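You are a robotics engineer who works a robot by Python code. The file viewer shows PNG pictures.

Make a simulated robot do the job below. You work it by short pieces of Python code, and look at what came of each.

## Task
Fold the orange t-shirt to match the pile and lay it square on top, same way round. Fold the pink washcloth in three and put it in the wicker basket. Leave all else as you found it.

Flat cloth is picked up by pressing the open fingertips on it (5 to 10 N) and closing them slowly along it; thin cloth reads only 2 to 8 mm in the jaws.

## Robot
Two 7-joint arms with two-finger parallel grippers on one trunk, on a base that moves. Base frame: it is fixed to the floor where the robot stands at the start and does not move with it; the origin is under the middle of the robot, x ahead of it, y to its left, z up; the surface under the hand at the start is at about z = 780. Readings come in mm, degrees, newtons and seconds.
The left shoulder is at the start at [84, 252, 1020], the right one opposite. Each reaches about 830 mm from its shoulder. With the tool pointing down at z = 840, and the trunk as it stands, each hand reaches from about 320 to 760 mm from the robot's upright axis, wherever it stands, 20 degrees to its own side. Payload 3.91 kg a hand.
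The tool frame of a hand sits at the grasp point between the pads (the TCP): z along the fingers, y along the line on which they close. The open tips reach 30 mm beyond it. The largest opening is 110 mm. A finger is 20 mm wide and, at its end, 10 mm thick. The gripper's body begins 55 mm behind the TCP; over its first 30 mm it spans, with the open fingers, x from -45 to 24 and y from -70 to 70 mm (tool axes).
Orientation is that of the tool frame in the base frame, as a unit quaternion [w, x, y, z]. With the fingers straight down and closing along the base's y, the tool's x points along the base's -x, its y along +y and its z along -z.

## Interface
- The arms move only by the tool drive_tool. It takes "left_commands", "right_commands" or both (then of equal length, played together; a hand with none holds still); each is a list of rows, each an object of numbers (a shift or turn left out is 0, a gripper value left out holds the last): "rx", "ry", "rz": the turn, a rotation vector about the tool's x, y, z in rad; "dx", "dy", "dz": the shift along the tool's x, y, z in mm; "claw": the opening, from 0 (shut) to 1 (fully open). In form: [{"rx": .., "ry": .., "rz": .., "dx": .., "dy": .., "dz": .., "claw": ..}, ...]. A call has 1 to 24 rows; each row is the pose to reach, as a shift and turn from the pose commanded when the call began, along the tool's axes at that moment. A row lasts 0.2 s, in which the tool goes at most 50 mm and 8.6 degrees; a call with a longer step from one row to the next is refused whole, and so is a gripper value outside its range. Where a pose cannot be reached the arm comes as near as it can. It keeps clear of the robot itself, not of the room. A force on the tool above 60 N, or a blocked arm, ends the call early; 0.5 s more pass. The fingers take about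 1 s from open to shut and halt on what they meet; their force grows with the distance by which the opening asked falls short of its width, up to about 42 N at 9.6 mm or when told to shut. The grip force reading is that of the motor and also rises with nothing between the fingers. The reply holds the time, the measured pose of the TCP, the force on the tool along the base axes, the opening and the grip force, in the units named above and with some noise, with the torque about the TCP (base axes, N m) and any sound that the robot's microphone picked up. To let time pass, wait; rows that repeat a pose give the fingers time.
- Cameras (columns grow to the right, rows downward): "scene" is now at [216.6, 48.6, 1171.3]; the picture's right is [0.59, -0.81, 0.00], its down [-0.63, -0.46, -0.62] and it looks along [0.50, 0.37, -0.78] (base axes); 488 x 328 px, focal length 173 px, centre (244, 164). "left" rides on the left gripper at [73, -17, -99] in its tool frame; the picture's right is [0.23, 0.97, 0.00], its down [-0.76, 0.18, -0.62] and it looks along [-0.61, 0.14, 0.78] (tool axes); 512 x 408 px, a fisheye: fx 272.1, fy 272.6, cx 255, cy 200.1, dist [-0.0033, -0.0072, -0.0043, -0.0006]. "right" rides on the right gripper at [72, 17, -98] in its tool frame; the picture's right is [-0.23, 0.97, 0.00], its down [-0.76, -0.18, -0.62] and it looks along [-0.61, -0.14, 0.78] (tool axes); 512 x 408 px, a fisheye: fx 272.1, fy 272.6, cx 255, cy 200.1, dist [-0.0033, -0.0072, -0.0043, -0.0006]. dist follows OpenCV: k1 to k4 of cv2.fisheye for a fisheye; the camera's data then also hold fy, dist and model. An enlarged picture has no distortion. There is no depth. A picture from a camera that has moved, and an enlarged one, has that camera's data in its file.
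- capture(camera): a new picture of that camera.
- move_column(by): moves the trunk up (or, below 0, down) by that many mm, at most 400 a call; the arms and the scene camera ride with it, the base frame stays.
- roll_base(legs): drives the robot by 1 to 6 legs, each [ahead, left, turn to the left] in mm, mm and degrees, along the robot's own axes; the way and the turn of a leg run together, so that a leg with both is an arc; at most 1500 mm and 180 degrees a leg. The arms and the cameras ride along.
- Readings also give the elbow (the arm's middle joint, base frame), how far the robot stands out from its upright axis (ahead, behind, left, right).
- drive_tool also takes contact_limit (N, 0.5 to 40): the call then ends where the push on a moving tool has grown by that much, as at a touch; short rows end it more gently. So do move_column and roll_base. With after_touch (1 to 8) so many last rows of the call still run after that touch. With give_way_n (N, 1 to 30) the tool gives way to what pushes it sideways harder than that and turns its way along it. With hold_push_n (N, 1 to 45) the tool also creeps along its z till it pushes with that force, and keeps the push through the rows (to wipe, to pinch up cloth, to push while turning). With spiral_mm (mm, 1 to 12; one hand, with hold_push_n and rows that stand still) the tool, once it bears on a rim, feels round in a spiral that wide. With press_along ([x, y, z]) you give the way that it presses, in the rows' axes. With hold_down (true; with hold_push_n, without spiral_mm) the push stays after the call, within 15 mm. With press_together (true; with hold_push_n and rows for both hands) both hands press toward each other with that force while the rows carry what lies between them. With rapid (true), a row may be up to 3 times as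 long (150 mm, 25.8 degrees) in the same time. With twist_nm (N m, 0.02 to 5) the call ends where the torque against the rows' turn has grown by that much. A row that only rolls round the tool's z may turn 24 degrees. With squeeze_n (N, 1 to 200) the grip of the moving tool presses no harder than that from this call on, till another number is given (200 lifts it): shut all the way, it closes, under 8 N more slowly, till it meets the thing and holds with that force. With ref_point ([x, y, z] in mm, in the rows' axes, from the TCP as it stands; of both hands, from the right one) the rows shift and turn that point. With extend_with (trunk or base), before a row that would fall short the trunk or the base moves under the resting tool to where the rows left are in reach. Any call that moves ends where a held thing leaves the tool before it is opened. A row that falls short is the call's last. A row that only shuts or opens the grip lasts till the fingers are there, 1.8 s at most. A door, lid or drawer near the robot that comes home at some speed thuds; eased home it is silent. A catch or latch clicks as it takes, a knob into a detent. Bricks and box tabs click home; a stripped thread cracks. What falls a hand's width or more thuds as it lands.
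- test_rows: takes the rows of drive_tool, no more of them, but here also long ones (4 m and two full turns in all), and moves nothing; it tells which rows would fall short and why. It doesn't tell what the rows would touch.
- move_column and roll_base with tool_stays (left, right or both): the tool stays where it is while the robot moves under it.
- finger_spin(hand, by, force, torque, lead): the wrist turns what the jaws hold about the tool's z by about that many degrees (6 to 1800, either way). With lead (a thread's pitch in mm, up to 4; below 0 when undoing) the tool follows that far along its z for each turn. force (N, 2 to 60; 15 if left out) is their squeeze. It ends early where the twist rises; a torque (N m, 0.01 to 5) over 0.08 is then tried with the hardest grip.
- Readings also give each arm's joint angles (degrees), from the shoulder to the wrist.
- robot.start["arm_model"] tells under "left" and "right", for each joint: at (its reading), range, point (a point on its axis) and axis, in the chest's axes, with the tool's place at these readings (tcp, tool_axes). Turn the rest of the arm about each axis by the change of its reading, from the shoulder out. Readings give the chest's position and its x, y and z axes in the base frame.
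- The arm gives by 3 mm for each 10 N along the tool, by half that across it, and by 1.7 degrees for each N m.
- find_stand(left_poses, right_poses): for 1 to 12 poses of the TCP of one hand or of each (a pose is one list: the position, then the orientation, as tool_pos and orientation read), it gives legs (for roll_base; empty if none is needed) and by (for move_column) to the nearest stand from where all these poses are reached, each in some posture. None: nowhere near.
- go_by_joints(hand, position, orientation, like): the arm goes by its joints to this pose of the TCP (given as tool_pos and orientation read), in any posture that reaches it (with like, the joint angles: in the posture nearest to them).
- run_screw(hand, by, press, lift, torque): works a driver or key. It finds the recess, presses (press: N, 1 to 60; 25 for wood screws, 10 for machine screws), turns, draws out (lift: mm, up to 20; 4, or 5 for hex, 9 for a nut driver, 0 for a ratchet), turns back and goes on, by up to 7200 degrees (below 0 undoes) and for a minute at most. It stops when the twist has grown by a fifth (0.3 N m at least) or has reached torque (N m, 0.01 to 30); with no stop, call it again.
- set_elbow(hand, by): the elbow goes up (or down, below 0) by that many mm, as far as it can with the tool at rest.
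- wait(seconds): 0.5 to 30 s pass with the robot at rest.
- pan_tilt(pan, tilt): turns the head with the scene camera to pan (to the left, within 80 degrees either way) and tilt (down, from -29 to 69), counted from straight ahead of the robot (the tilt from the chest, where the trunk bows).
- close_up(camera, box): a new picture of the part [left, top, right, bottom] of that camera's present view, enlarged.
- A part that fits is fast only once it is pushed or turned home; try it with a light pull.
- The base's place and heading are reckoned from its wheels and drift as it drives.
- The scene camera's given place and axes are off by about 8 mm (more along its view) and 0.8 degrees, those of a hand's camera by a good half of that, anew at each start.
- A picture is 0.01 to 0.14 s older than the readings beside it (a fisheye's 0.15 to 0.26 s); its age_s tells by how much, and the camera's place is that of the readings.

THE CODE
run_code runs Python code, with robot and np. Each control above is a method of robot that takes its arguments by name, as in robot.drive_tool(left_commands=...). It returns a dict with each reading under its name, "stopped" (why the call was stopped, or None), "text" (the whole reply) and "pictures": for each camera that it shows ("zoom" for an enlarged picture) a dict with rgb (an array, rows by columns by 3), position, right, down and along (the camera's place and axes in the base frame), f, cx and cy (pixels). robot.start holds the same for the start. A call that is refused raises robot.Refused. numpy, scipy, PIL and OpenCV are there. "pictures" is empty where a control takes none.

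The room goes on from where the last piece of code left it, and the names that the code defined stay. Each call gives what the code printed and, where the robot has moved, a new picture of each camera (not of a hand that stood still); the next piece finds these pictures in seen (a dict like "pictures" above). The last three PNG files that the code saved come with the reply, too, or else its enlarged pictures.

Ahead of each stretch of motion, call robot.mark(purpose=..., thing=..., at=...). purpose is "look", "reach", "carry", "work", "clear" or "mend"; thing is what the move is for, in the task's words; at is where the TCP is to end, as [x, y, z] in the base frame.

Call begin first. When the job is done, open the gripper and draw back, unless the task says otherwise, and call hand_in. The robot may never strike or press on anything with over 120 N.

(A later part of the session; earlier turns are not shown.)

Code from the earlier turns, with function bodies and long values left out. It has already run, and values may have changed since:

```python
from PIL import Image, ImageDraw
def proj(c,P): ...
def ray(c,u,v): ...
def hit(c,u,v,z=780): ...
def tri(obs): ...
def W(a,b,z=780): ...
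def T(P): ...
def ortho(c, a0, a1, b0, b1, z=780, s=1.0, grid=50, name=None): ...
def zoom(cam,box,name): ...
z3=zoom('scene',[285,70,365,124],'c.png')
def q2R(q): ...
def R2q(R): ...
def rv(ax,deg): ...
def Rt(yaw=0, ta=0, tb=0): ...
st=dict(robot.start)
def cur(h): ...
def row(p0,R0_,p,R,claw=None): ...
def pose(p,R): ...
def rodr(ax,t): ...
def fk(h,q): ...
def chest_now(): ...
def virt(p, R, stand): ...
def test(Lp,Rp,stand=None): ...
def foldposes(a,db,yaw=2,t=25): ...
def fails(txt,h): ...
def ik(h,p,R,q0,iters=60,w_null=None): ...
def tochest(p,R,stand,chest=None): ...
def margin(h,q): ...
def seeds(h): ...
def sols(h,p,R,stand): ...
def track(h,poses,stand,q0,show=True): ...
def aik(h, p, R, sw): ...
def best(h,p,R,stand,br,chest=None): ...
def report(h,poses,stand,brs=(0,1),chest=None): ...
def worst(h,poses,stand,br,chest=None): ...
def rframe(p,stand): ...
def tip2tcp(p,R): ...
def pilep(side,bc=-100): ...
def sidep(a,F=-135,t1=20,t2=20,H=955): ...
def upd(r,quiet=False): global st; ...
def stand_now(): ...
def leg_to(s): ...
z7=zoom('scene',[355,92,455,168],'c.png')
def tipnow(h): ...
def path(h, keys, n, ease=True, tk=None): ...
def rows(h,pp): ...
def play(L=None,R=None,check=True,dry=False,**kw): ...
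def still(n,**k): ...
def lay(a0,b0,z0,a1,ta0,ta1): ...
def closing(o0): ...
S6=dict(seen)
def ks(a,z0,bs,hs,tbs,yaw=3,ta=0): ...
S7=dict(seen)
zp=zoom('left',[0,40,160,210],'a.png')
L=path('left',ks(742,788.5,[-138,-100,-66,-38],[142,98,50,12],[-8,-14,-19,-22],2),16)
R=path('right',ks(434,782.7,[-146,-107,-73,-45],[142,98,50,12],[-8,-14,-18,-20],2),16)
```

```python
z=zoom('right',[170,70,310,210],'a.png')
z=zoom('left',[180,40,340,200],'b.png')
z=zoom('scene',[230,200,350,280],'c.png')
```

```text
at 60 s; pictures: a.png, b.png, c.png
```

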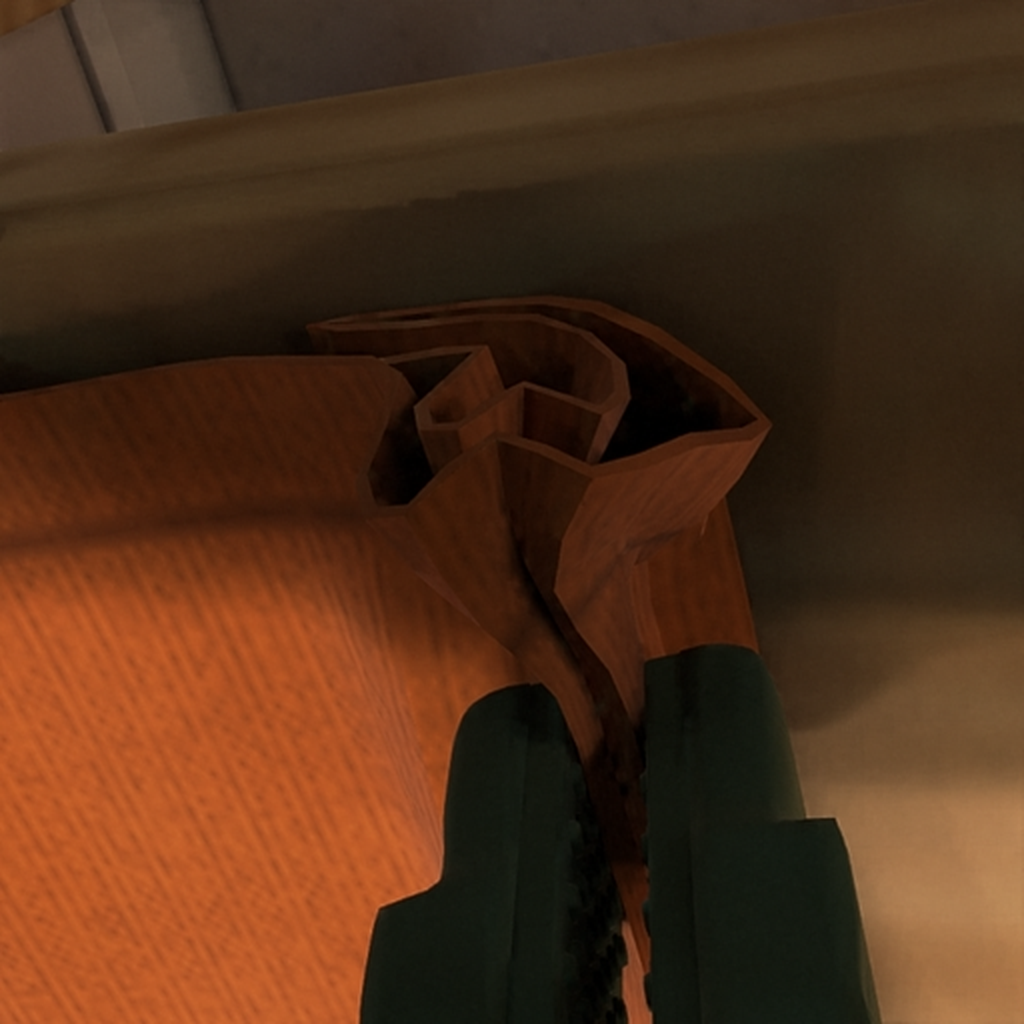

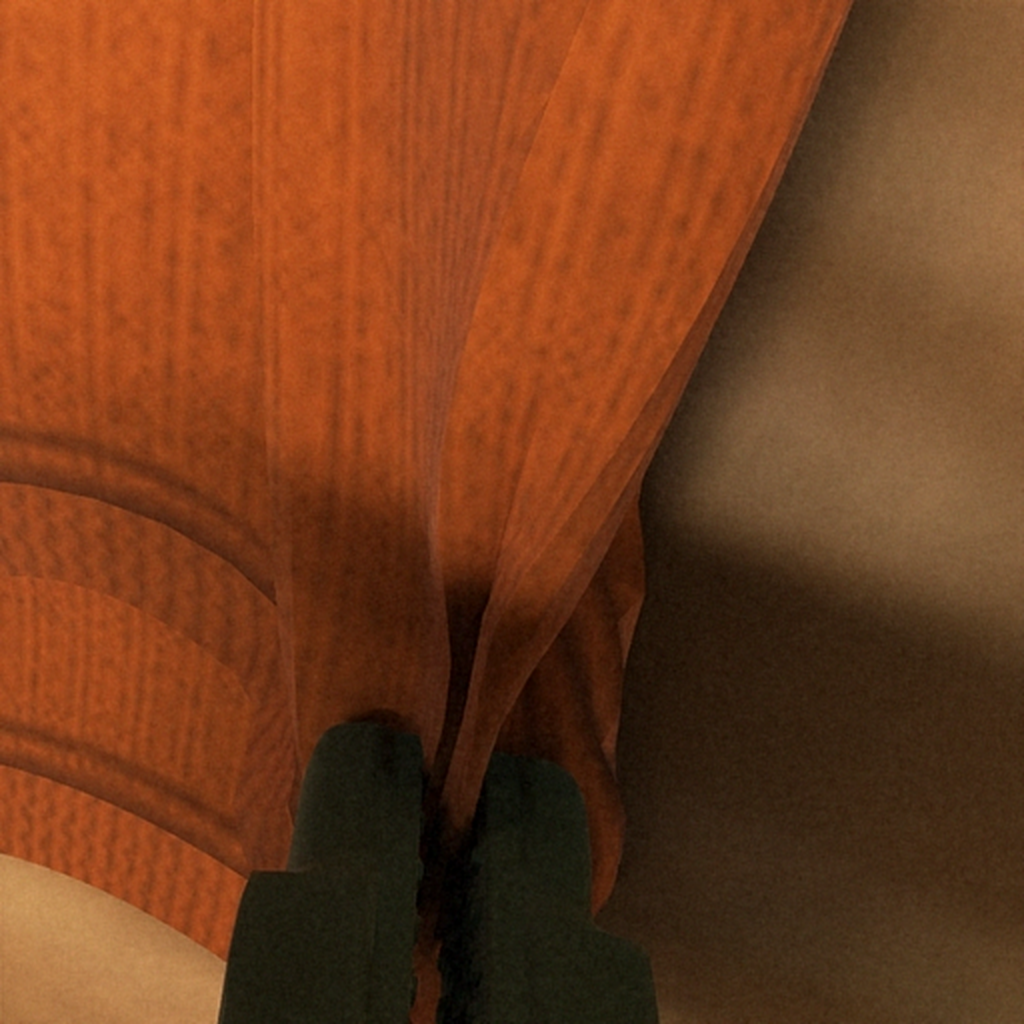

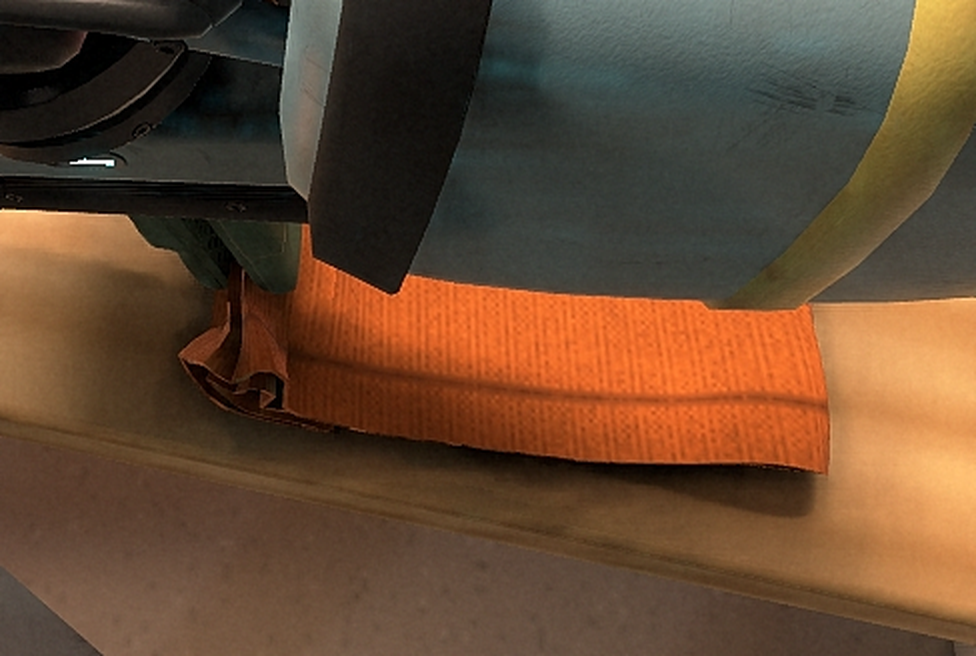

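```python
robot.mark(purpose='clear',thing='orange t-shirt',at=W(700,0,920).tolist())
r=upd(robot.drive_tool(left_commands=still(1,claw=34/110),right_commands=still(1,claw=34/110)),True)
L=path('left',[((742,-22,836),Rt(2,0,-20),38),((705,-5,895),Rt(-15,0,-4),50)],9)
R=path('right',[((434,-32,830),Rt(2,0,-17),38),((450,-110,885),Rt(-10,0,0),50)],9)
r=play(L,R)
```

```text
stopped: None | t 63.3
left tip [705.5  -4.7 894.3] F [0.4, -0.2, 0.1] open 50.5 grip 0.1 q [139.0, 44.0, -95.0, 93.0, 102.0, -91.0, 59.0] elb [ 592.  297. 1082.]
right tip [ 450.7 -109.4  885.2] F [-0.1, 0.1, -0.1] open 49.0 grip 0.0 q [131.0, 8.0, -81.0, 109.0, -80.0, 97.0, -93.0] elb [ 356. -401. 1062.]
at 63 s; pictures: scene, right, left
```

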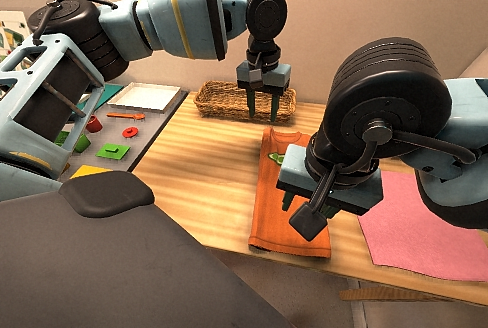

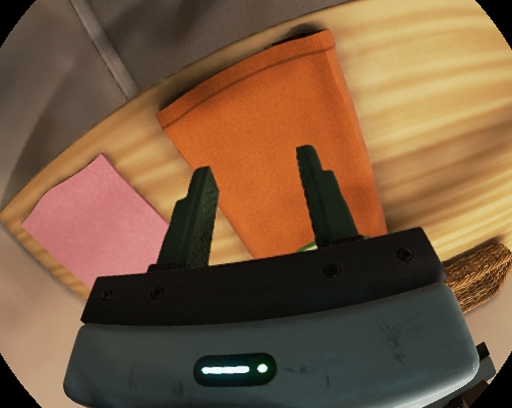

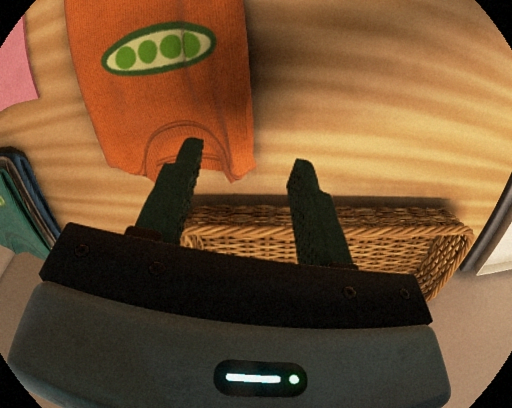

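```python
S8=dict(seen)
I1=ortho(S8['left'],380,830,-230,40,z=803,s=2,grid=20); I2=ortho(S8['right'],380,830,-230,40,z=797,s=2,grid=20)
I=Image.new('RGB',(I1.width*2,I1.height)); I.paste(I1,(0,0)); I.paste(I2,(I1.width,0)); I.save('a.png')
z=zoom('scene',[235,200,345,275],'b.png')
ortho(S7['left'],680,1000,-640,-280,z=826,s=2.6,grid=20,name='c.png')
k=0.5
for n,(a,b,c) in dict(pl=((347,320),(317,324),(606,808)),pr=((712,320),(678,378),(345,712)),mid=((515,318),(470,345),(497,760)),nl=((298,425),(266,420),(648,712)),nr=((834,432),(795,502),(243,585))).items():
    P,e=tri([(z3,a[0]/2,a[1]/2),(zp,c[0]/2,c[1]/2)]); P2,e2=tri([(z7,b[0]/2,b[1]/2),(zp,c[0]/2,c[1]/2)]); print(n,T(P).round(1),np.round(e,1),T(P2).round(1),np.round(e2,1))
```

```text
pl [ 786.9 -367.7  832.8] [7.3 7.3] [ 787.3 -366.3  834.7] [7.2 7.2]
pr [ 769.8 -466.6  842.2] [6.5 6.5] [ 768.6 -461.3  846.1] [6.6 6.6]
mid [ 774.7 -410.4  839.3] [5.5 5.5] [ 772.1 -401.8  845.7] [6.9 6.9]
nl [ 738.2 -341.8  827.9] [7.2 7.2] [ 739.2 -341.1  828.9] [7.4 7.4]
nr [ 733.6 -495.5  829.5] [8.2 8.2] [ 733.7 -492.6  831.9] [8. 8.]
at 63 s; pictures: a.png, b.png, c.png
```

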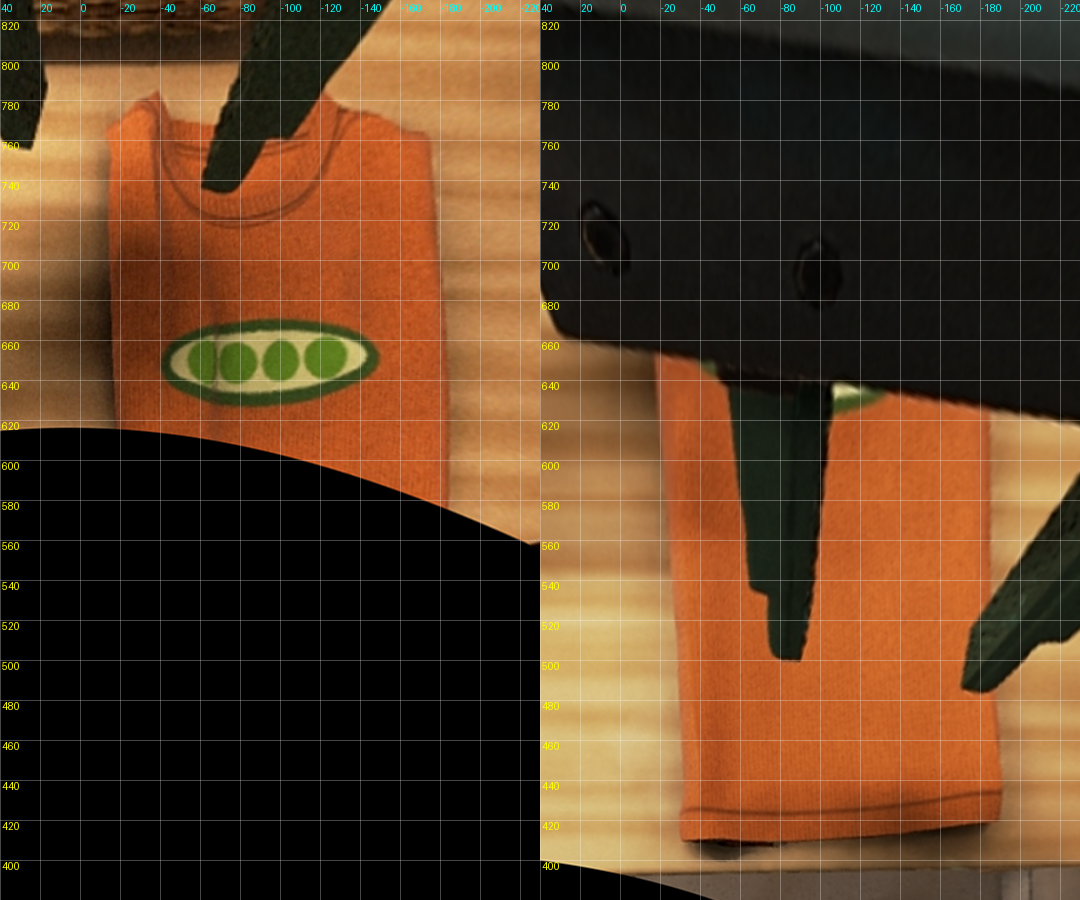

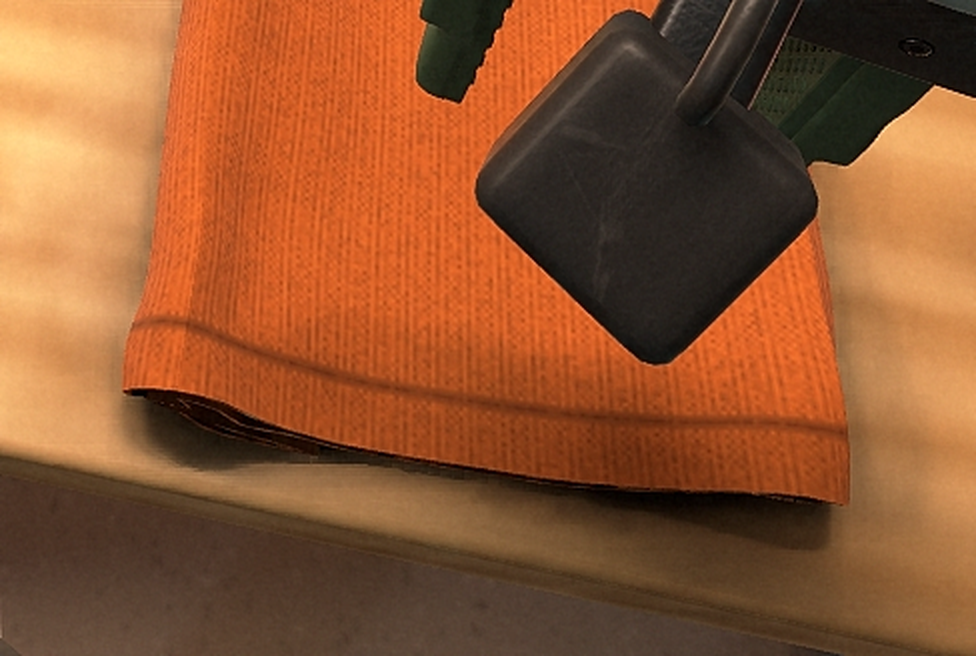

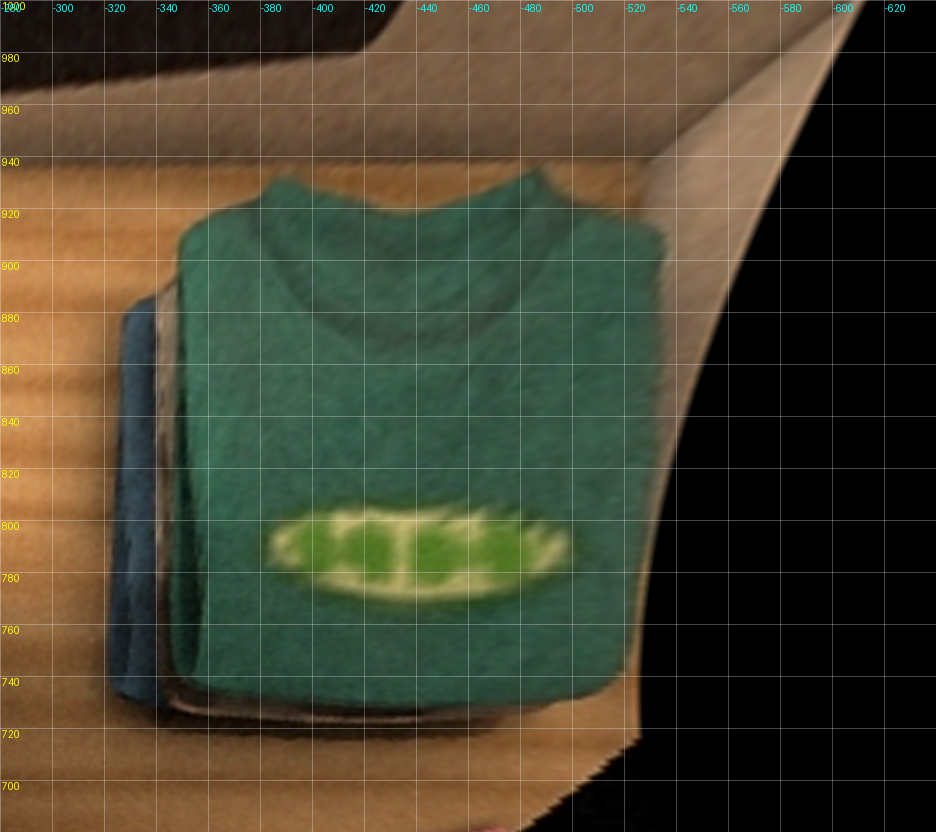

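```python
def az(c,u,v): p=T(c['position']); d=T(ray(c,u,v)); return p[:2],d[:2]/np.linalg.norm(d[:2])
p1,d1=az(zp,380/2,992/2); p2,d2=az(z3,770/2,90/2)
t=np.linalg.solve(np.c_[d1,-d2],p2-p1); print('corner',p1+t[0]*d1)
print('baseboard',[T(hit(S8['right'],u,v,0)).round() for u,v in [(138,92),(90,8)]],[T(hit(S8['right'],u,v,80)).round() for u,v in [(127,97),(74,8)]])
def elb(h,p,R,stand,sw,chest=None):
    pc,Rc,c,RC=tochest(p,R,stand,chest); o=aik(h,pc,Rc,np.array(sw,float))
    return None if o is None else np.array([T(c+RC@e) for e in o[2]])
def pilep(side,bc=-100,t=50,te=45):
    yaw=-90*side
    o=[(W(592,bc+58*side,786),Rt(yaw,0,-4*side)),(W(610,bc+58*side,990),Rt(yaw,15,-4*side)),(W(885,-428+58*side,1005),Rt(yaw,t,-4*side)),(W(815,-428+58*side,935),Rt(yaw,(t+te)/2,-4*side)),(W(750,-428+58*side,848),Rt(yaw,te,-4*side))]
    return [(tip2tcp(*x),x[1]) for x in o]
res=[]
for a0 in (50,80,110,140):
    for b0 in (-40,-80,-120,-160,-200):
        for hd in (-32,-26,-20,-14,-8,0):
            s=(a0,b0,hd)
            wl=worst('left',pilep(1),s,0)
            if wl<4: continue
            wr=[round(worst('right',pilep(-1),s,br)) for br in (0,1)]
            if wr[0]<4: continue
            e=elb('right',*pilep(-1)[-1],s,[45,80])
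            res.append((round(wl),wr,s,e[:,1].round()))
res.sort(key=lambda x:-x[3][1])
for x in res[:25]: print(x)
```

```text
corner [ 982.90033857 -581.59556292]
baseboard [array([ 435., -606.,    0.]), array([   8., -608.,    0.])] [array([ 425., -615.,   80.]), array([ -13., -625.,   80.])]
(8, [15, 15], (140, -80, -26), array([-557., -607.]))
(7, [17, 16], (110, -120, -20), array([-584., -637.]))
(5, [12, 12], (140, -120, -26), array([-583., -637.]))
(10, [20, 13], (140, -120, -20), array([-596., -653.]))
(13, [11, 11], (110, -160, -20), array([-607., -663.]))
(5, [19, 12], (110, -160, -14), array([-618., -677.]))
(8, [13, 11], (140, -160, -20), array([-619., -679.]))
(12, [10, 10], (80, -200, -14), array([-627., -684.]))
(11, [4, 4], (110, -200, -20), array([-628., -685.]))
(13, [21, 8], (140, -160, -14), array([-628., -692.]))
(15, [12, 12], (110, -200, -14), array([-639., -700.]))
(6, [6, 6], (140, -200, -20), array([-640., -702.]))
(11, [14, 8], (140, -200, -14), array([-649., -715.]))
(11, [22, 4], (140, -200, -8), array([-656., -724.]))
at 63 s; pictures: none, as the robot has not moved
```

```python
sc=S8['scene']; pc_=S8['right']['position']; print(T(sc['position']).round(),T(pc_).round(),proj(sc,pc_),(pc_-sc['position'])@sc['along'], 'box diag mm', 42*((pc_-sc['position'])@sc['along']-15)/173)
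def layp(side,t=58,te=38,lean=None):
    yaw=-90*side; lean=(-8 if side>0 else 0); off=(58 if side>0 else -52)
    o=[(W(880,-428+off,1008),Rt(yaw,t,lean)),(W(815,-428+off,935),Rt(yaw,(t+te)/2,lean)),(W(748,-428+off,848),Rt(yaw,te,lean))]
    return [(tip2tcp(*x),x[1]) for x in o]
res=[]
for a0 in (110,130,150,170):
    for b0 in (20,-10,-40,-70,-100,-130):
        for hd in (-44,-38,-32,-26,-20):
            s=(a0,b0,hd)
            wl=worst('left',layp(1),s,0)
            if wl<4: continue
            wr=[round(worst('right',layp(-1),s,br)) for br in (0,1)]
            if wr[0]<4: continue
            e=elb('right',*layp(-1)[-1],s,[45,80])
            res.append((round(wl),wr,s,e[:,1].round()))
res.sort(key=lambda x:-x[3][1])
for x in res[:25]: print(x)
```

```text
[ 310.  -28. 1171.] [ 384.  -80. 1013.] [314.71437519 217.76130895] 162.15248999999994 box diag mm 35.724881965317905
(8, [16, 16], (170, 20, -32), array([-467., -506.]))
(19, [27, 27], (170, -10, -32), array([-490., -533.]))
(26, [18, 18], (150, -40, -32), array([-502., -545.]))
(9, [29, 29], (130, -40, -26), array([-510., -554.]))
(26, [9, 9], (170, -70, -38), array([-515., -558.]))
(27, [28, 28], (170, -40, -32), array([-512., -559.]))
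(13, [36, 36], (150, -40, -26), array([-519., -567.]))
(29, [20, 20], (150, -70, -32), array([-524., -569.]))
(20, [29, 29], (130, -70, -26), array([-531., -578.]))
(15, [41, 41], (170, -40, -26), array([-528., -579.]))
(25, [12, 12], (170, -100, -38), array([-535., -581.]))
(29, [28, 28], (170, -70, -32), array([-533., -582.]))
(26, [20, 20], (110, -100, -26), array([-540., -585.]))
(21, [35, 35], (150, -70, -26), array([-540., -591.]))
(28, [20, 20], (150, -100, -32), array([-544., -591.]))
(30, [10, 10], (130, -130, -32), array([-552., -597.]))
(27, [29, 29], (130, -100, -26), array([-551., -600.]))
(23, [40, 40], (170, -70, -26), array([-548., -602.]))
(24, [11, 11], (170, -130, -38), array([-554., -602.]))
(28, [27, 27], (170, -100, -32), array([-553., -605.]))
(11, [37, 37], (110, -100, -20), array([-556., -606.]))
(32, [20, 20], (110, -130, -26), array([-559., -606.]))
(8, [45, 45], (150, -70, -20), array([-553., -608.]))
(27, [19, 19], (150, -130, -32), array([-562., -612.]))
(28, [34, 34], (150, -100, -26), array([-560., -613.]))
at 63 s; pictures: none, as the robot has not moved
```

```python
def pinp(side):
    yaw=-90*side+3; lean=(-6 if side>0 else 2); off=(58 if side>0 else -54)
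    o=[(W(592,-101+off,786),Rt(yaw,0,lean)),(W(605,-101+off,900),Rt(yaw,8,lean)),(W(660,-150+off,1000),Rt(yaw,25,lean)),(W(780,-300+off,1020),Rt(yaw,48,lean))]
    return [(tip2tcp(*x),x[1]) for x in o]
for s in [(140,-30,-28)]:
    report('left',pinp(1)+layp(1),s,(0,)); report('right',pinp(-1)+layp(-1),s)
    print(elb('right',*layp(-1)[-1],s,[45,60,80,100]).round())
```

```text
left branch 0
   [592. -40. 816.] 11 ([157.0, 48.0, -131.0, 133.0, 94.0, -59.0, 18.0], [630.0, 258.0, 1134.0], (52.0, 120.0))
   [601. -40. 930.] 11 ([154.0, 54.0, -103.0, 133.0, 101.0, -83.0, 19.0], [623.0, 284.0, 1123.0], (72.0, 108.0))
   [ 647.  -89. 1027.] 16 ([152.0, 43.0, -88.0, 121.0, 93.0, -99.0, 19.0], [635.0, 225.0, 1144.0], (72.0, 96.0))
   [ 758. -240. 1040.] 21 ([148.0, 19.0, -96.0, 90.0, 64.0, -94.0, 12.0], [635.0, 81.0, 1146.0], (48.0, 108.0))
   [ 855. -368. 1024.] 13 ([136.0, -10.0, -91.0, 34.0, 44.0, -75.0, -9.0], [572.0, -74.0, 1081.0], (28.0, 160.0))
   [ 793. -367.  955.] 19 ([131.0, -4.0, -89.0, 54.0, 47.0, -84.0, 0.0], [599.0, -47.0, 1056.0], (24.0, 160.0))
   [ 730. -367.  871.] 21 ([124.0, -2.0, -88.0, 65.0, 50.0, -87.0, 8.0], [608.0, -37.0, 1015.0], (24.0, 160.0))
right branch 0
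   [ 592. -156.  816.] 21 ([122.0, -2.0, -90.0, 85.0, 88.0, -89.0, -34.0], [409.0, -411.0, 1006.0], (24.0, 128.0))
   [ 601. -156.  930.] 22 ([140.0, -1.0, -90.0, 87.0, 99.0, -85.0, -33.0], [396.0, -414.0, 1106.0], (36.0, 116.0))
   [ 647. -205. 1027.] 28 ([141.0, 5.0, -79.0, 86.0, 87.0, -87.0, -38.0], [378.0, -442.0, 1122.0], (48.0, 124.0))
   [ 758. -355. 1040.] 38 ([132.0, 15.0, -75.0, 75.0, 67.0, -67.0, -57.0], [358.0, -495.0, 1069.0], (36.0, 160.0))
   [ 855. -480. 1024.] 27 ([134.0, 4.0, -90.0, 29.0, 97.0, -41.0, -93.0], [391.0, -439.0, 1076.0], (36.0, 160.0))
   [ 793. -480.  955.] 41 ([127.0, 18.0, -83.0, 58.0, 77.0, -51.0, -75.0], [348.0, -512.0, 1039.0], (36.0, 160.0))
   [ 730. -480.  872.] 50 ([118.0, 27.0, -79.0, 73.0, 70.0, -60.0, -69.0], [313.0, -546.0, 992.0], (40.0, 160.0))
right branch 1
   [ 592. -156.  816.] 21 ([122.0, -2.0, -90.0, 85.0, -92.0, 89.0, 146.0], [409.0, -411.0, 1006.0], (24.0, 128.0))
   [ 601. -156.  930.] 22 ([140.0, -1.0, -90.0, 87.0, -81.0, 85.0, 147.0], [396.0, -414.0, 1106.0], (36.0, 116.0))
   [ 647. -205. 1027.] 28 ([141.0, 5.0, -79.0, 86.0, -93.0, 87.0, 142.0], [378.0, -442.0, 1122.0], (48.0, 124.0))
   [ 758. -355. 1040.] 38 ([132.0, 15.0, -75.0, 75.0, -113.0, 67.0, 123.0], [358.0, -495.0, 1069.0], (36.0, 160.0))
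   [ 855. -480. 1024.] 27 ([134.0, 4.0, -90.0, 29.0, -83.0, 41.0, 87.0], [391.0, -439.0, 1076.0], (32.0, 160.0))
   [ 793. -480.  955.] 41 ([127.0, 18.0, -83.0, 58.0, -103.0, 51.0, 105.0], [348.0, -512.0, 1039.0], (36.0, 160.0))
   [ 730. -480.  872.] 50 ([118.0, 27.0, -79.0, 73.0, -110.0, 60.0, 111.0], [313.0, -546.0, 992.0], (40.0, 160.0))
[[ 328. -502. 1139.]
 [ 319. -527. 1104.]
 [ 313. -546. 1050.]
 [ 313. -546.  992.]]
at 63 s; pictures: none, as the robot has not moved
```

```python
S2_=(153,-10,-31)
print(worst('left',pinp(1)+layp(1),S2_,0),worst('right',pinp(-1)+layp(-1),S2_,1),elb('right',*layp(-1)[-1],S2_,[60,80,100]).round())
robot.mark(purpose='reach',thing='orange t-shirt',at=W(592,-155,816).tolist())
r=upd(robot.roll_base(legs=[leg_to(S2_)])); sn=stand_now(); print(sn)
pt=W(525,-175,895); Rr=Rt(93,0,0)
m,qR,e,rg=best('right',pt,Rr,sn,1); print(m,qR.round())
q0=np.array(st['right_joint angles']); cp,cR=chest_now()
for t in np.linspace(0,1,6):
    p,R,pts,_=fk('right',q0+(qR-q0)*t); print(round(t,1),T(cp+cR@(p+30*R[:,2])).round(),T(cp+cR@pts[3]).round(),T(cR@R[:,2]).round(2))
```

```text
8.571419324495764 14.135040636463188 [[ 316. -508. 1101.]
 [ 309. -526. 1049.]
 [ 309. -526.  993.]]
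stopped: None | t 64.6
left tip [ 758.4 -105.   894.1] F [0.4, -0.4, 0.2] open 50.5 grip 0.0 q [139.0, 44.0, -94.0, 93.0, 102.0, -91.0, 59.0] elb [ 680.  208. 1082.]
right tip [ 493.1 -180.5  884. ] F [0.2, 0.2, -0.4] open 49.0 grip 0.1 q [131.0, 8.0, -81.0, 110.0, -80.0, 97.0, -92.0] elb [ 367. -458. 1062.]
(np.float64(151.9321948507729), np.float64(-14.137120209815476), np.float64(-31.200000000000003))
21.985564780432924 [ 147.    4. -100.  103.  -70.   78.  150.]
0.0 [ 493. -180.  884.] [ 367. -459. 1062.] [-0.  0. -1.]
0.2 [ 497. -175.  879.] [ 368. -454. 1078.] [-0.01  0.   -1.  ]
0.4 [ 502. -172.  875.] [ 367. -448. 1094.] [-0.02  0.   -1.  ]
0.6 [ 508. -170.  870.] [ 366. -442. 1109.] [-0.02  0.   -1.  ]
0.8 [ 515. -171.  867.] [ 365. -436. 1125.] [-0.01  0.   -1.  ]
1.0 [ 524. -173.  864.] [ 362. -430. 1140.] [-0.  0. -1.]
at 65 s; pictures: scene, right, left
```

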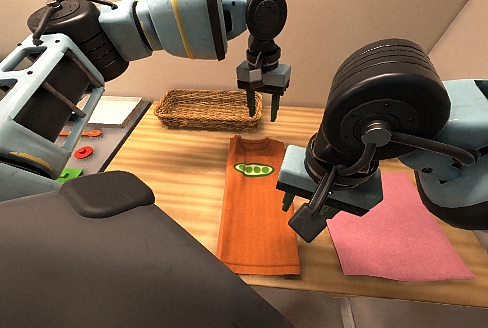

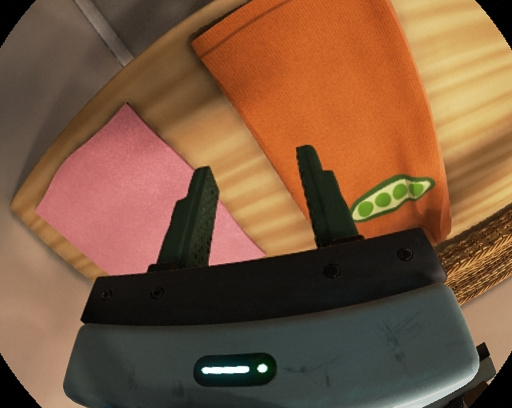

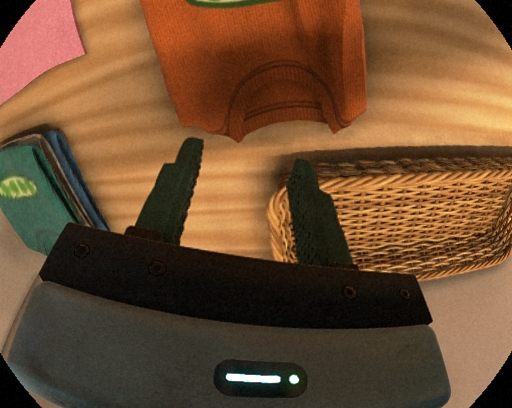

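```python
S9=dict(seen)
I1=ortho(S9['left'],380,830,-230,40,z=803,s=2,grid=20); I2=ortho(S9['right'],380,830,-230,40,z=797,s=2,grid=20)
I=Image.new('RGB',(I1.width*2,I1.height)); I.paste(I1,(0,0)); I.paste(I2,(I1.width,0)); I.save('a.png')
ortho(S9['left'],680,1000,-640,-280,z=835,s=2.6,grid=20,name='b.png')
r=upd(robot.go_by_joints(hand='right',position=pt.tolist(),orientation=R2q(Rr),like=qR.tolist()))
```

```text
stopped: None | t 70.5
left tip [ 758.2 -104.8  894.3] F [-0.1, -0.5, 0.2] open 50.5 grip 0.0 q [139.0, 44.0, -94.0, 93.0, 102.0, -91.0, 59.0] elb [ 680.  208. 1082.]
right tip [ 525.2 -175.7  864.7] F [0.0, 0.0, -0.2] open 49.0 grip 0.1 q [146.0, 5.0, -100.0, 103.0, -70.0, 78.0, 150.0] elb [ 361. -432. 1138.]
at 70 s; pictures: scene, right, a.png, b.png
```

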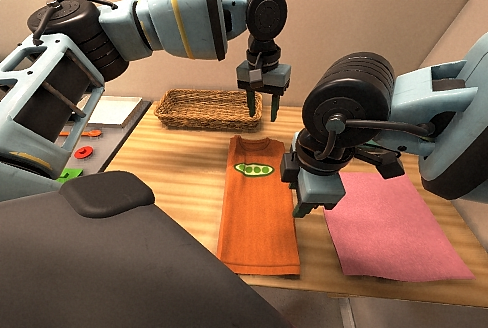

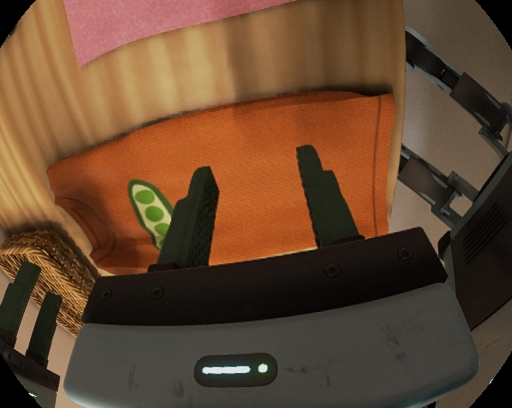

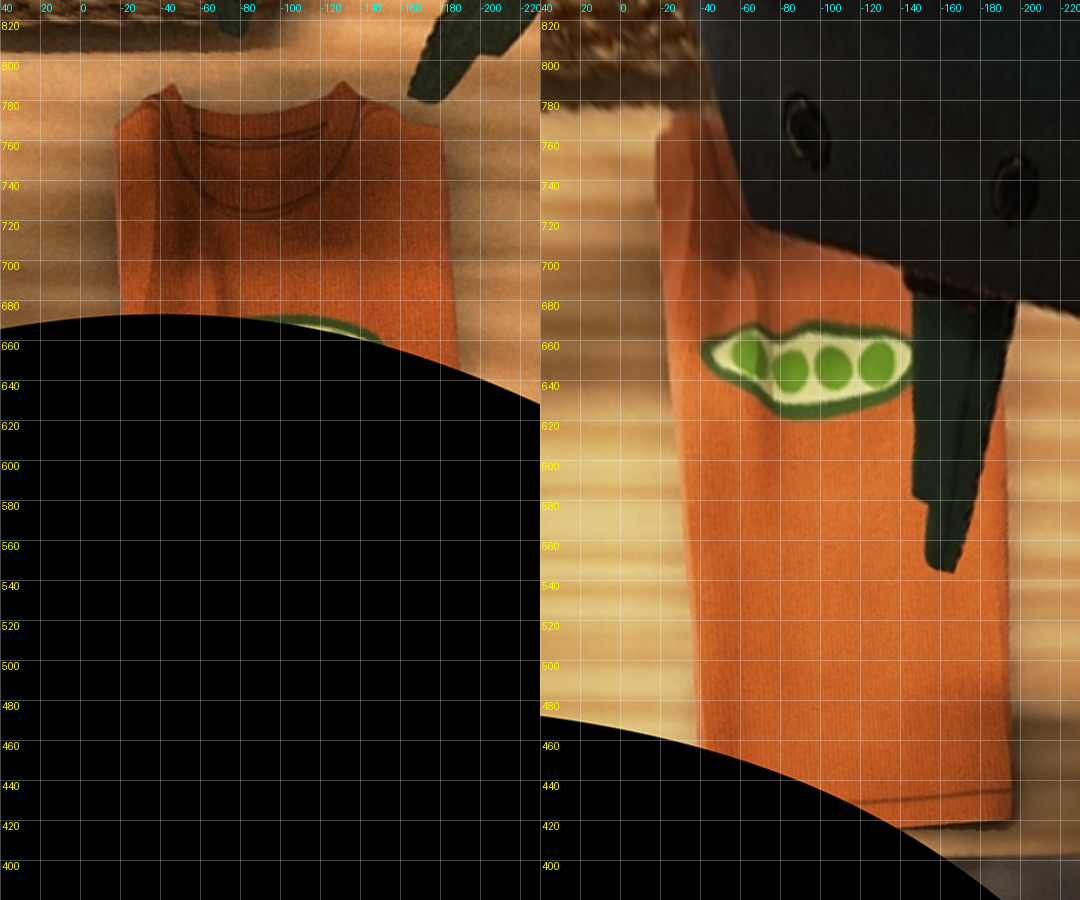

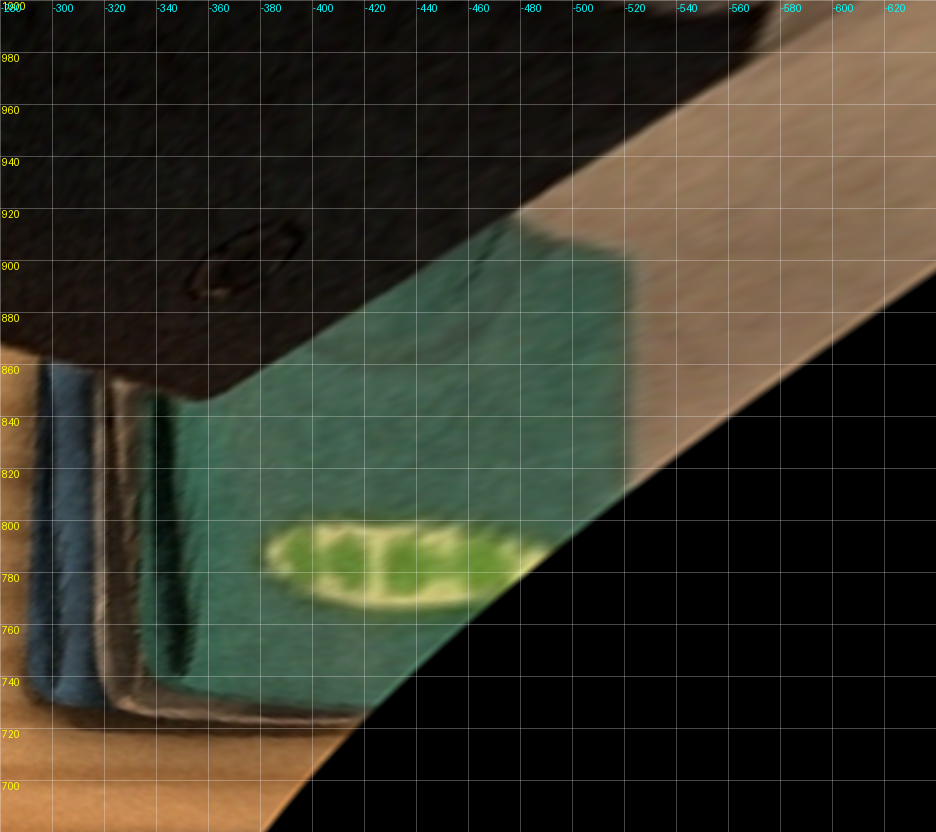

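```python
RL=lambda ta=0,yaw=3,lean=-6: Rt(-90+yaw,ta,lean)
RR=lambda ta=0,yaw=3,lean=3: Rt(90+yaw,ta,lean)
L=path('left',[((690,-45,880),Rt(-55,0,-3),54),((592,-53,828),RL(),56)],14)
R=path('right',[((597,-166,823),RR(),56)],14)
r=play(L,R)
```

```text
stopped: None | t 73.8
left tip [591.7 -52.9 827.6] F [-0.1, -0.2, 0.1] open 56.5 grip 0.0 q [134.0, 55.0, -94.0, 134.0, 94.0, -83.0, 23.0] elb [ 669.  269. 1050.]
right tip [ 597.  -165.5  823.1] F [0.1, -0.1, 0.0] open 55.0 grip 0.0 q [139.0, -3.0, -102.0, 85.0, -73.0, 77.0, 140.0] elb [ 392. -400. 1094.]
at 74 s; pictures: scene, right, left
```

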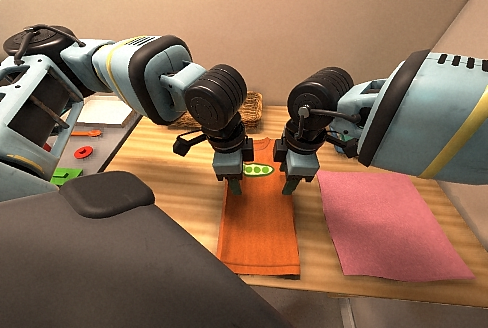

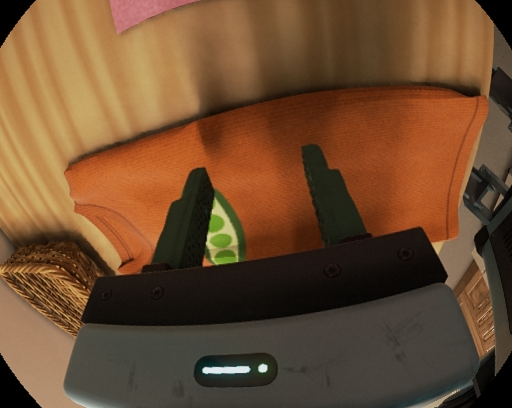

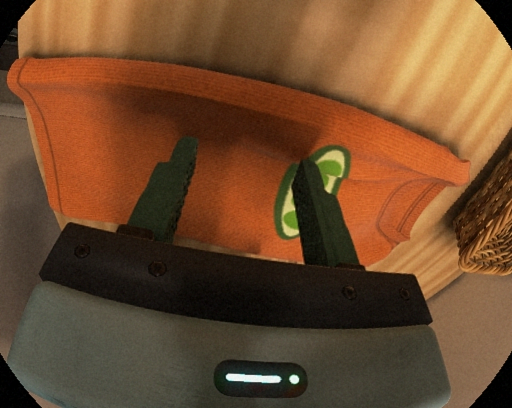

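```python
S10=dict(seen)
I1=ortho(S10['left'],380,830,-230,40,z=800,s=2,grid=20); I2=ortho(S10['right'],380,830,-230,40,z=794,s=2,grid=20)
I=Image.new('RGB',(I1.width*2,I1.height)); I.paste(I1,(0,0)); I.paste(I2,(I1.width,0)); I.save('a.png')
z=zoom('left',[260,80,480,260],'b.png')
def tp(p,R): return (W(*p)-30*R[:,2],R)
Lk=[tp((592,-53,790),RL()),tp((600,-53,900),RL(5)),tp((650,-120,1000),RL(25)),tp((780,-290,1020),RL(48,0)),tp((875,-378,1012),RL(58,0)),tp((815,-378,935),RL(48,0)),tp((748,-378,850),RL(38,0))]
Rk=[tp((597,-166,785),RR()),tp((605,-166,895),RR(5)),tp((653,-233,995),RR(25)),tp((780,-403,1015),RR(48,0)),tp((875,-491,1007),RR(58,0)),tp((815,-491,930),RR(48,0)),tp((748,-491,845),RR(38,0))]
print(test(Lk,Rk))
```

```text
every row is in reach
at 74 s; pictures: scene, a.png, b.png
```

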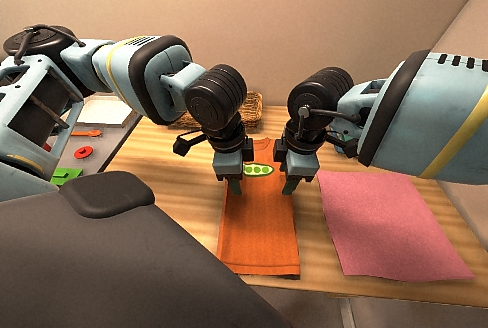

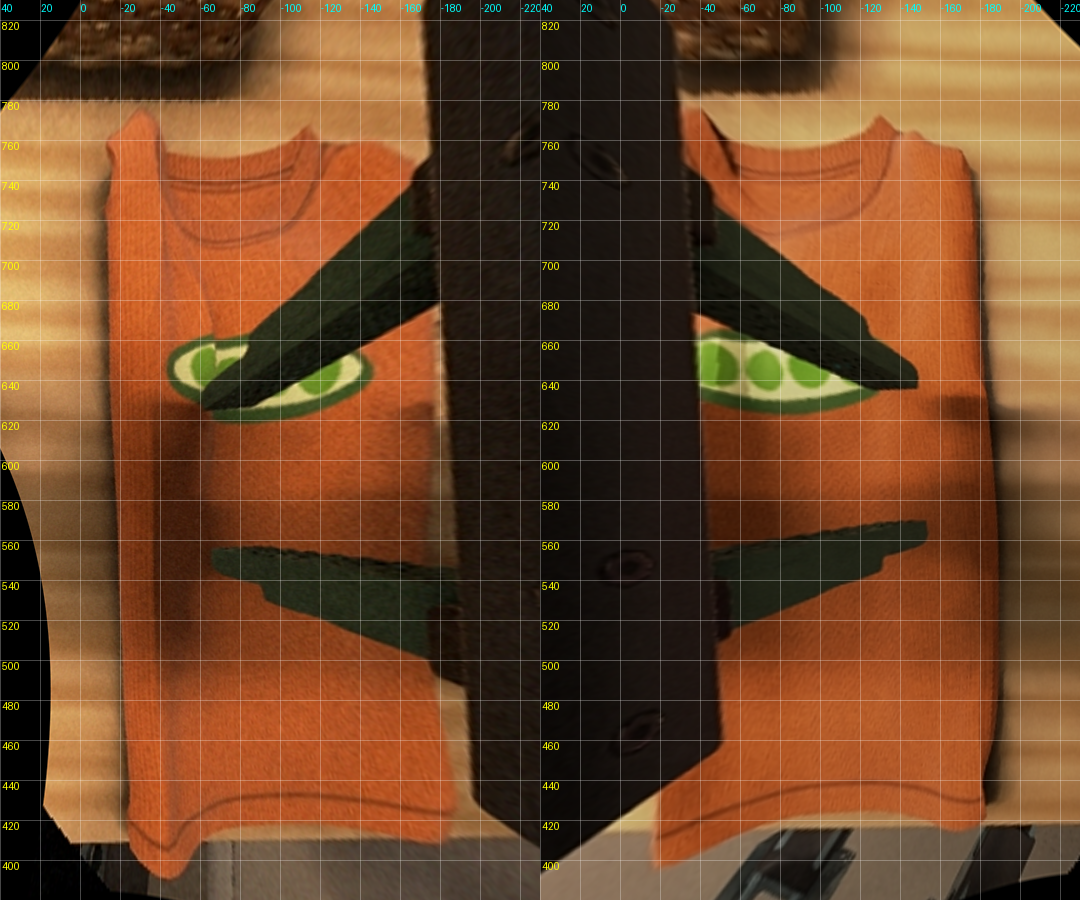

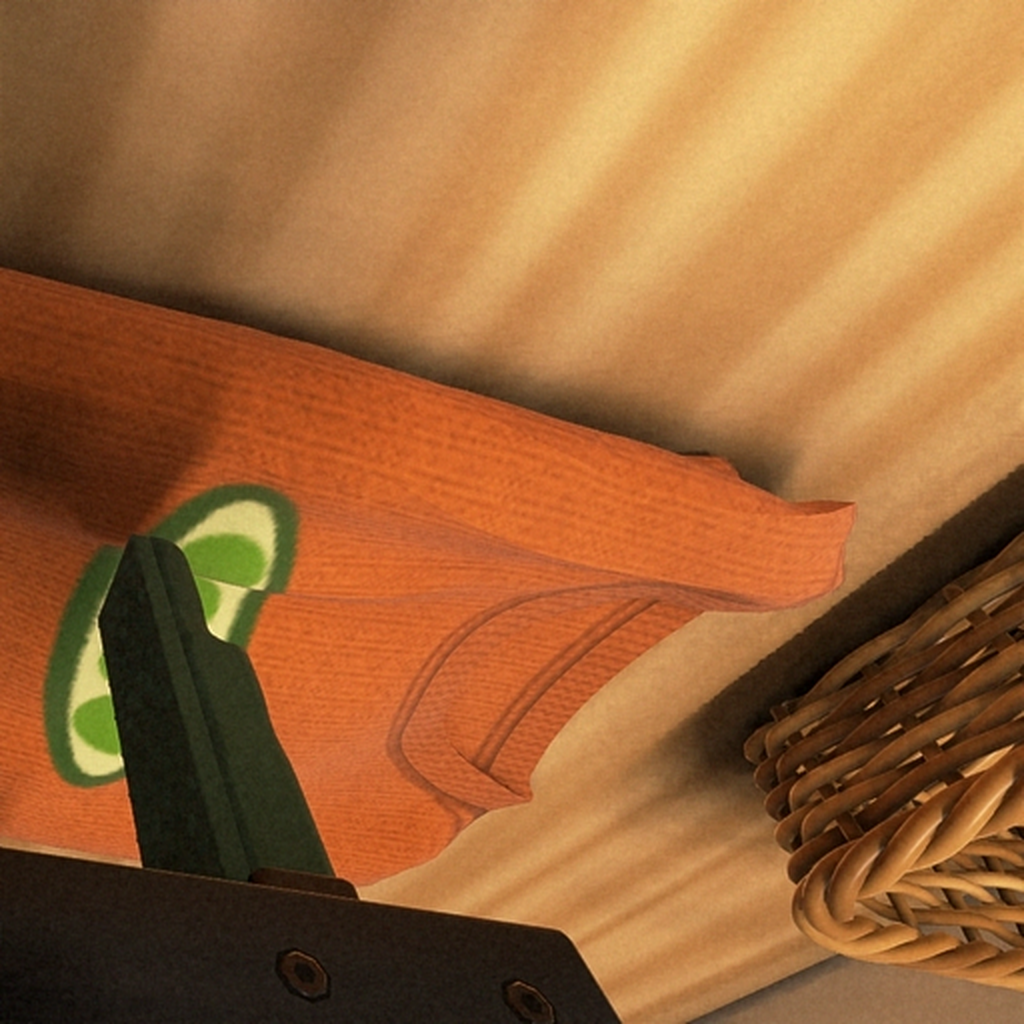

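```python
L=path('left',[((590,-47,796),RL(0,3,-4),None)],4); R=path('right',[((596,-165,791),RR(0,3,3),None)],4)
r=play(L,R)
r=upd(robot.drive_tool(left_commands=still(6),right_commands=still(6),hold_push_n=8))
robot.mark(purpose='work',thing='orange t-shirt',at=W(594,-105,1010).tolist())
r=upd(robot.drive_tool(left_commands=closing(56),right_commands=closing(56),hold_push_n=8))
```

```text
stopped: None | t 75.0
left tip [590.6 -46.6 796.5] F [0.2, 0.0, 0.6] open 56.5 grip 0.1 q [130.0, 55.0, -97.0, 135.0, 89.0, -82.0, 24.0] elb [ 671.  267. 1036.]
right tip [ 596.6 -165.1  791.1] F [0.1, 0.0, 0.1] open 55.0 grip 0.0 q [136.0, -3.0, -104.0, 86.0, -75.0, 74.0, 140.0] elb [ 395. -403. 1077.]
stopped: None | t 76.4
left tip [590.  -47.8 788.8] F [-0.2, -0.1, 7.8] open 56.2 grip 0.1 q [129.0, 55.0, -97.0, 134.0, 88.0, -82.0, 24.0] elb [ 671.  266. 1031.]
right tip [ 596.4 -164.1  784.3] F [0.3, -0.4, 8.0] open 55.0 grip 0.1 q [135.0, -3.0, -105.0, 85.0, -76.0, 73.0, 140.0] elb [ 397. -401. 1073.]
stopped: None | t 78.8
left tip [589.7 -48.  789. ] F [1.2, -1.2, 7.5] open 7.2 grip 25.1 q [129.0, 55.0, -97.0, 134.0, 88.0, -82.0, 24.0] elb [ 671.  266. 1031.]
right tip [ 595.7 -163.6  784.7] F [-0.9, 0.8, 8.1] open 7.0 grip 25.8 q [136.0, -3.0, -105.0, 86.0, -76.0, 73.0, 141.0] elb [ 396. -402. 1073.]
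at 79 s; pictures: scene, right, left
```

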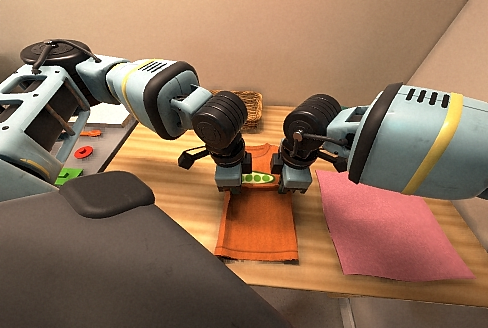

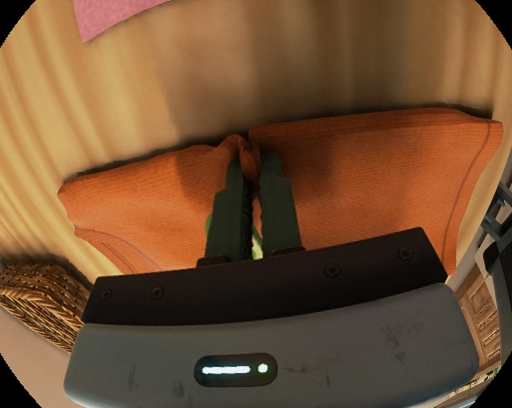

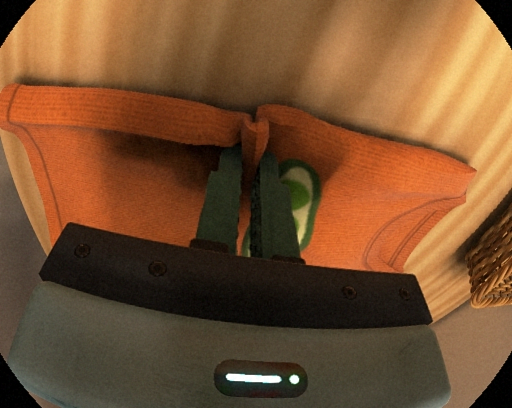

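```python
L=path('left',[((593,-48,870),RL(0,3,-4),None),((615,-62,960),RL(4,2,-4),None),((650,-110,1015),RL(12,1,-4),None)],16)
R=path('right',[((599,-164,866),RR(0,3,3),None),((620,-178,956),RR(4,2,3),None),((653,-226,1011),RR(12,1,3),None)],16)
r=play(L,R)
z=zoom('scene',[190,60,370,240],'a.png')
```

```text
stopped: None | t 83.1
left tip [ 649.7 -110.4 1011.5] F [0.2, -0.2, 0.1] open 7.0 grip 24.4 q [151.0, 40.0, -84.0, 111.0, 104.0, -103.0, 15.0] elb [ 663.  195. 1143.]
right tip [ 655.  -226.6 1007. ] F [0.0, -0.2, -0.3] open 6.8 grip 24.3 q [152.0, 2.0, -92.0, 71.0, -69.0, 87.0, 128.0] elb [ 359. -408. 1169.]
at 83 s; pictures: scene, right, left, a.png
```

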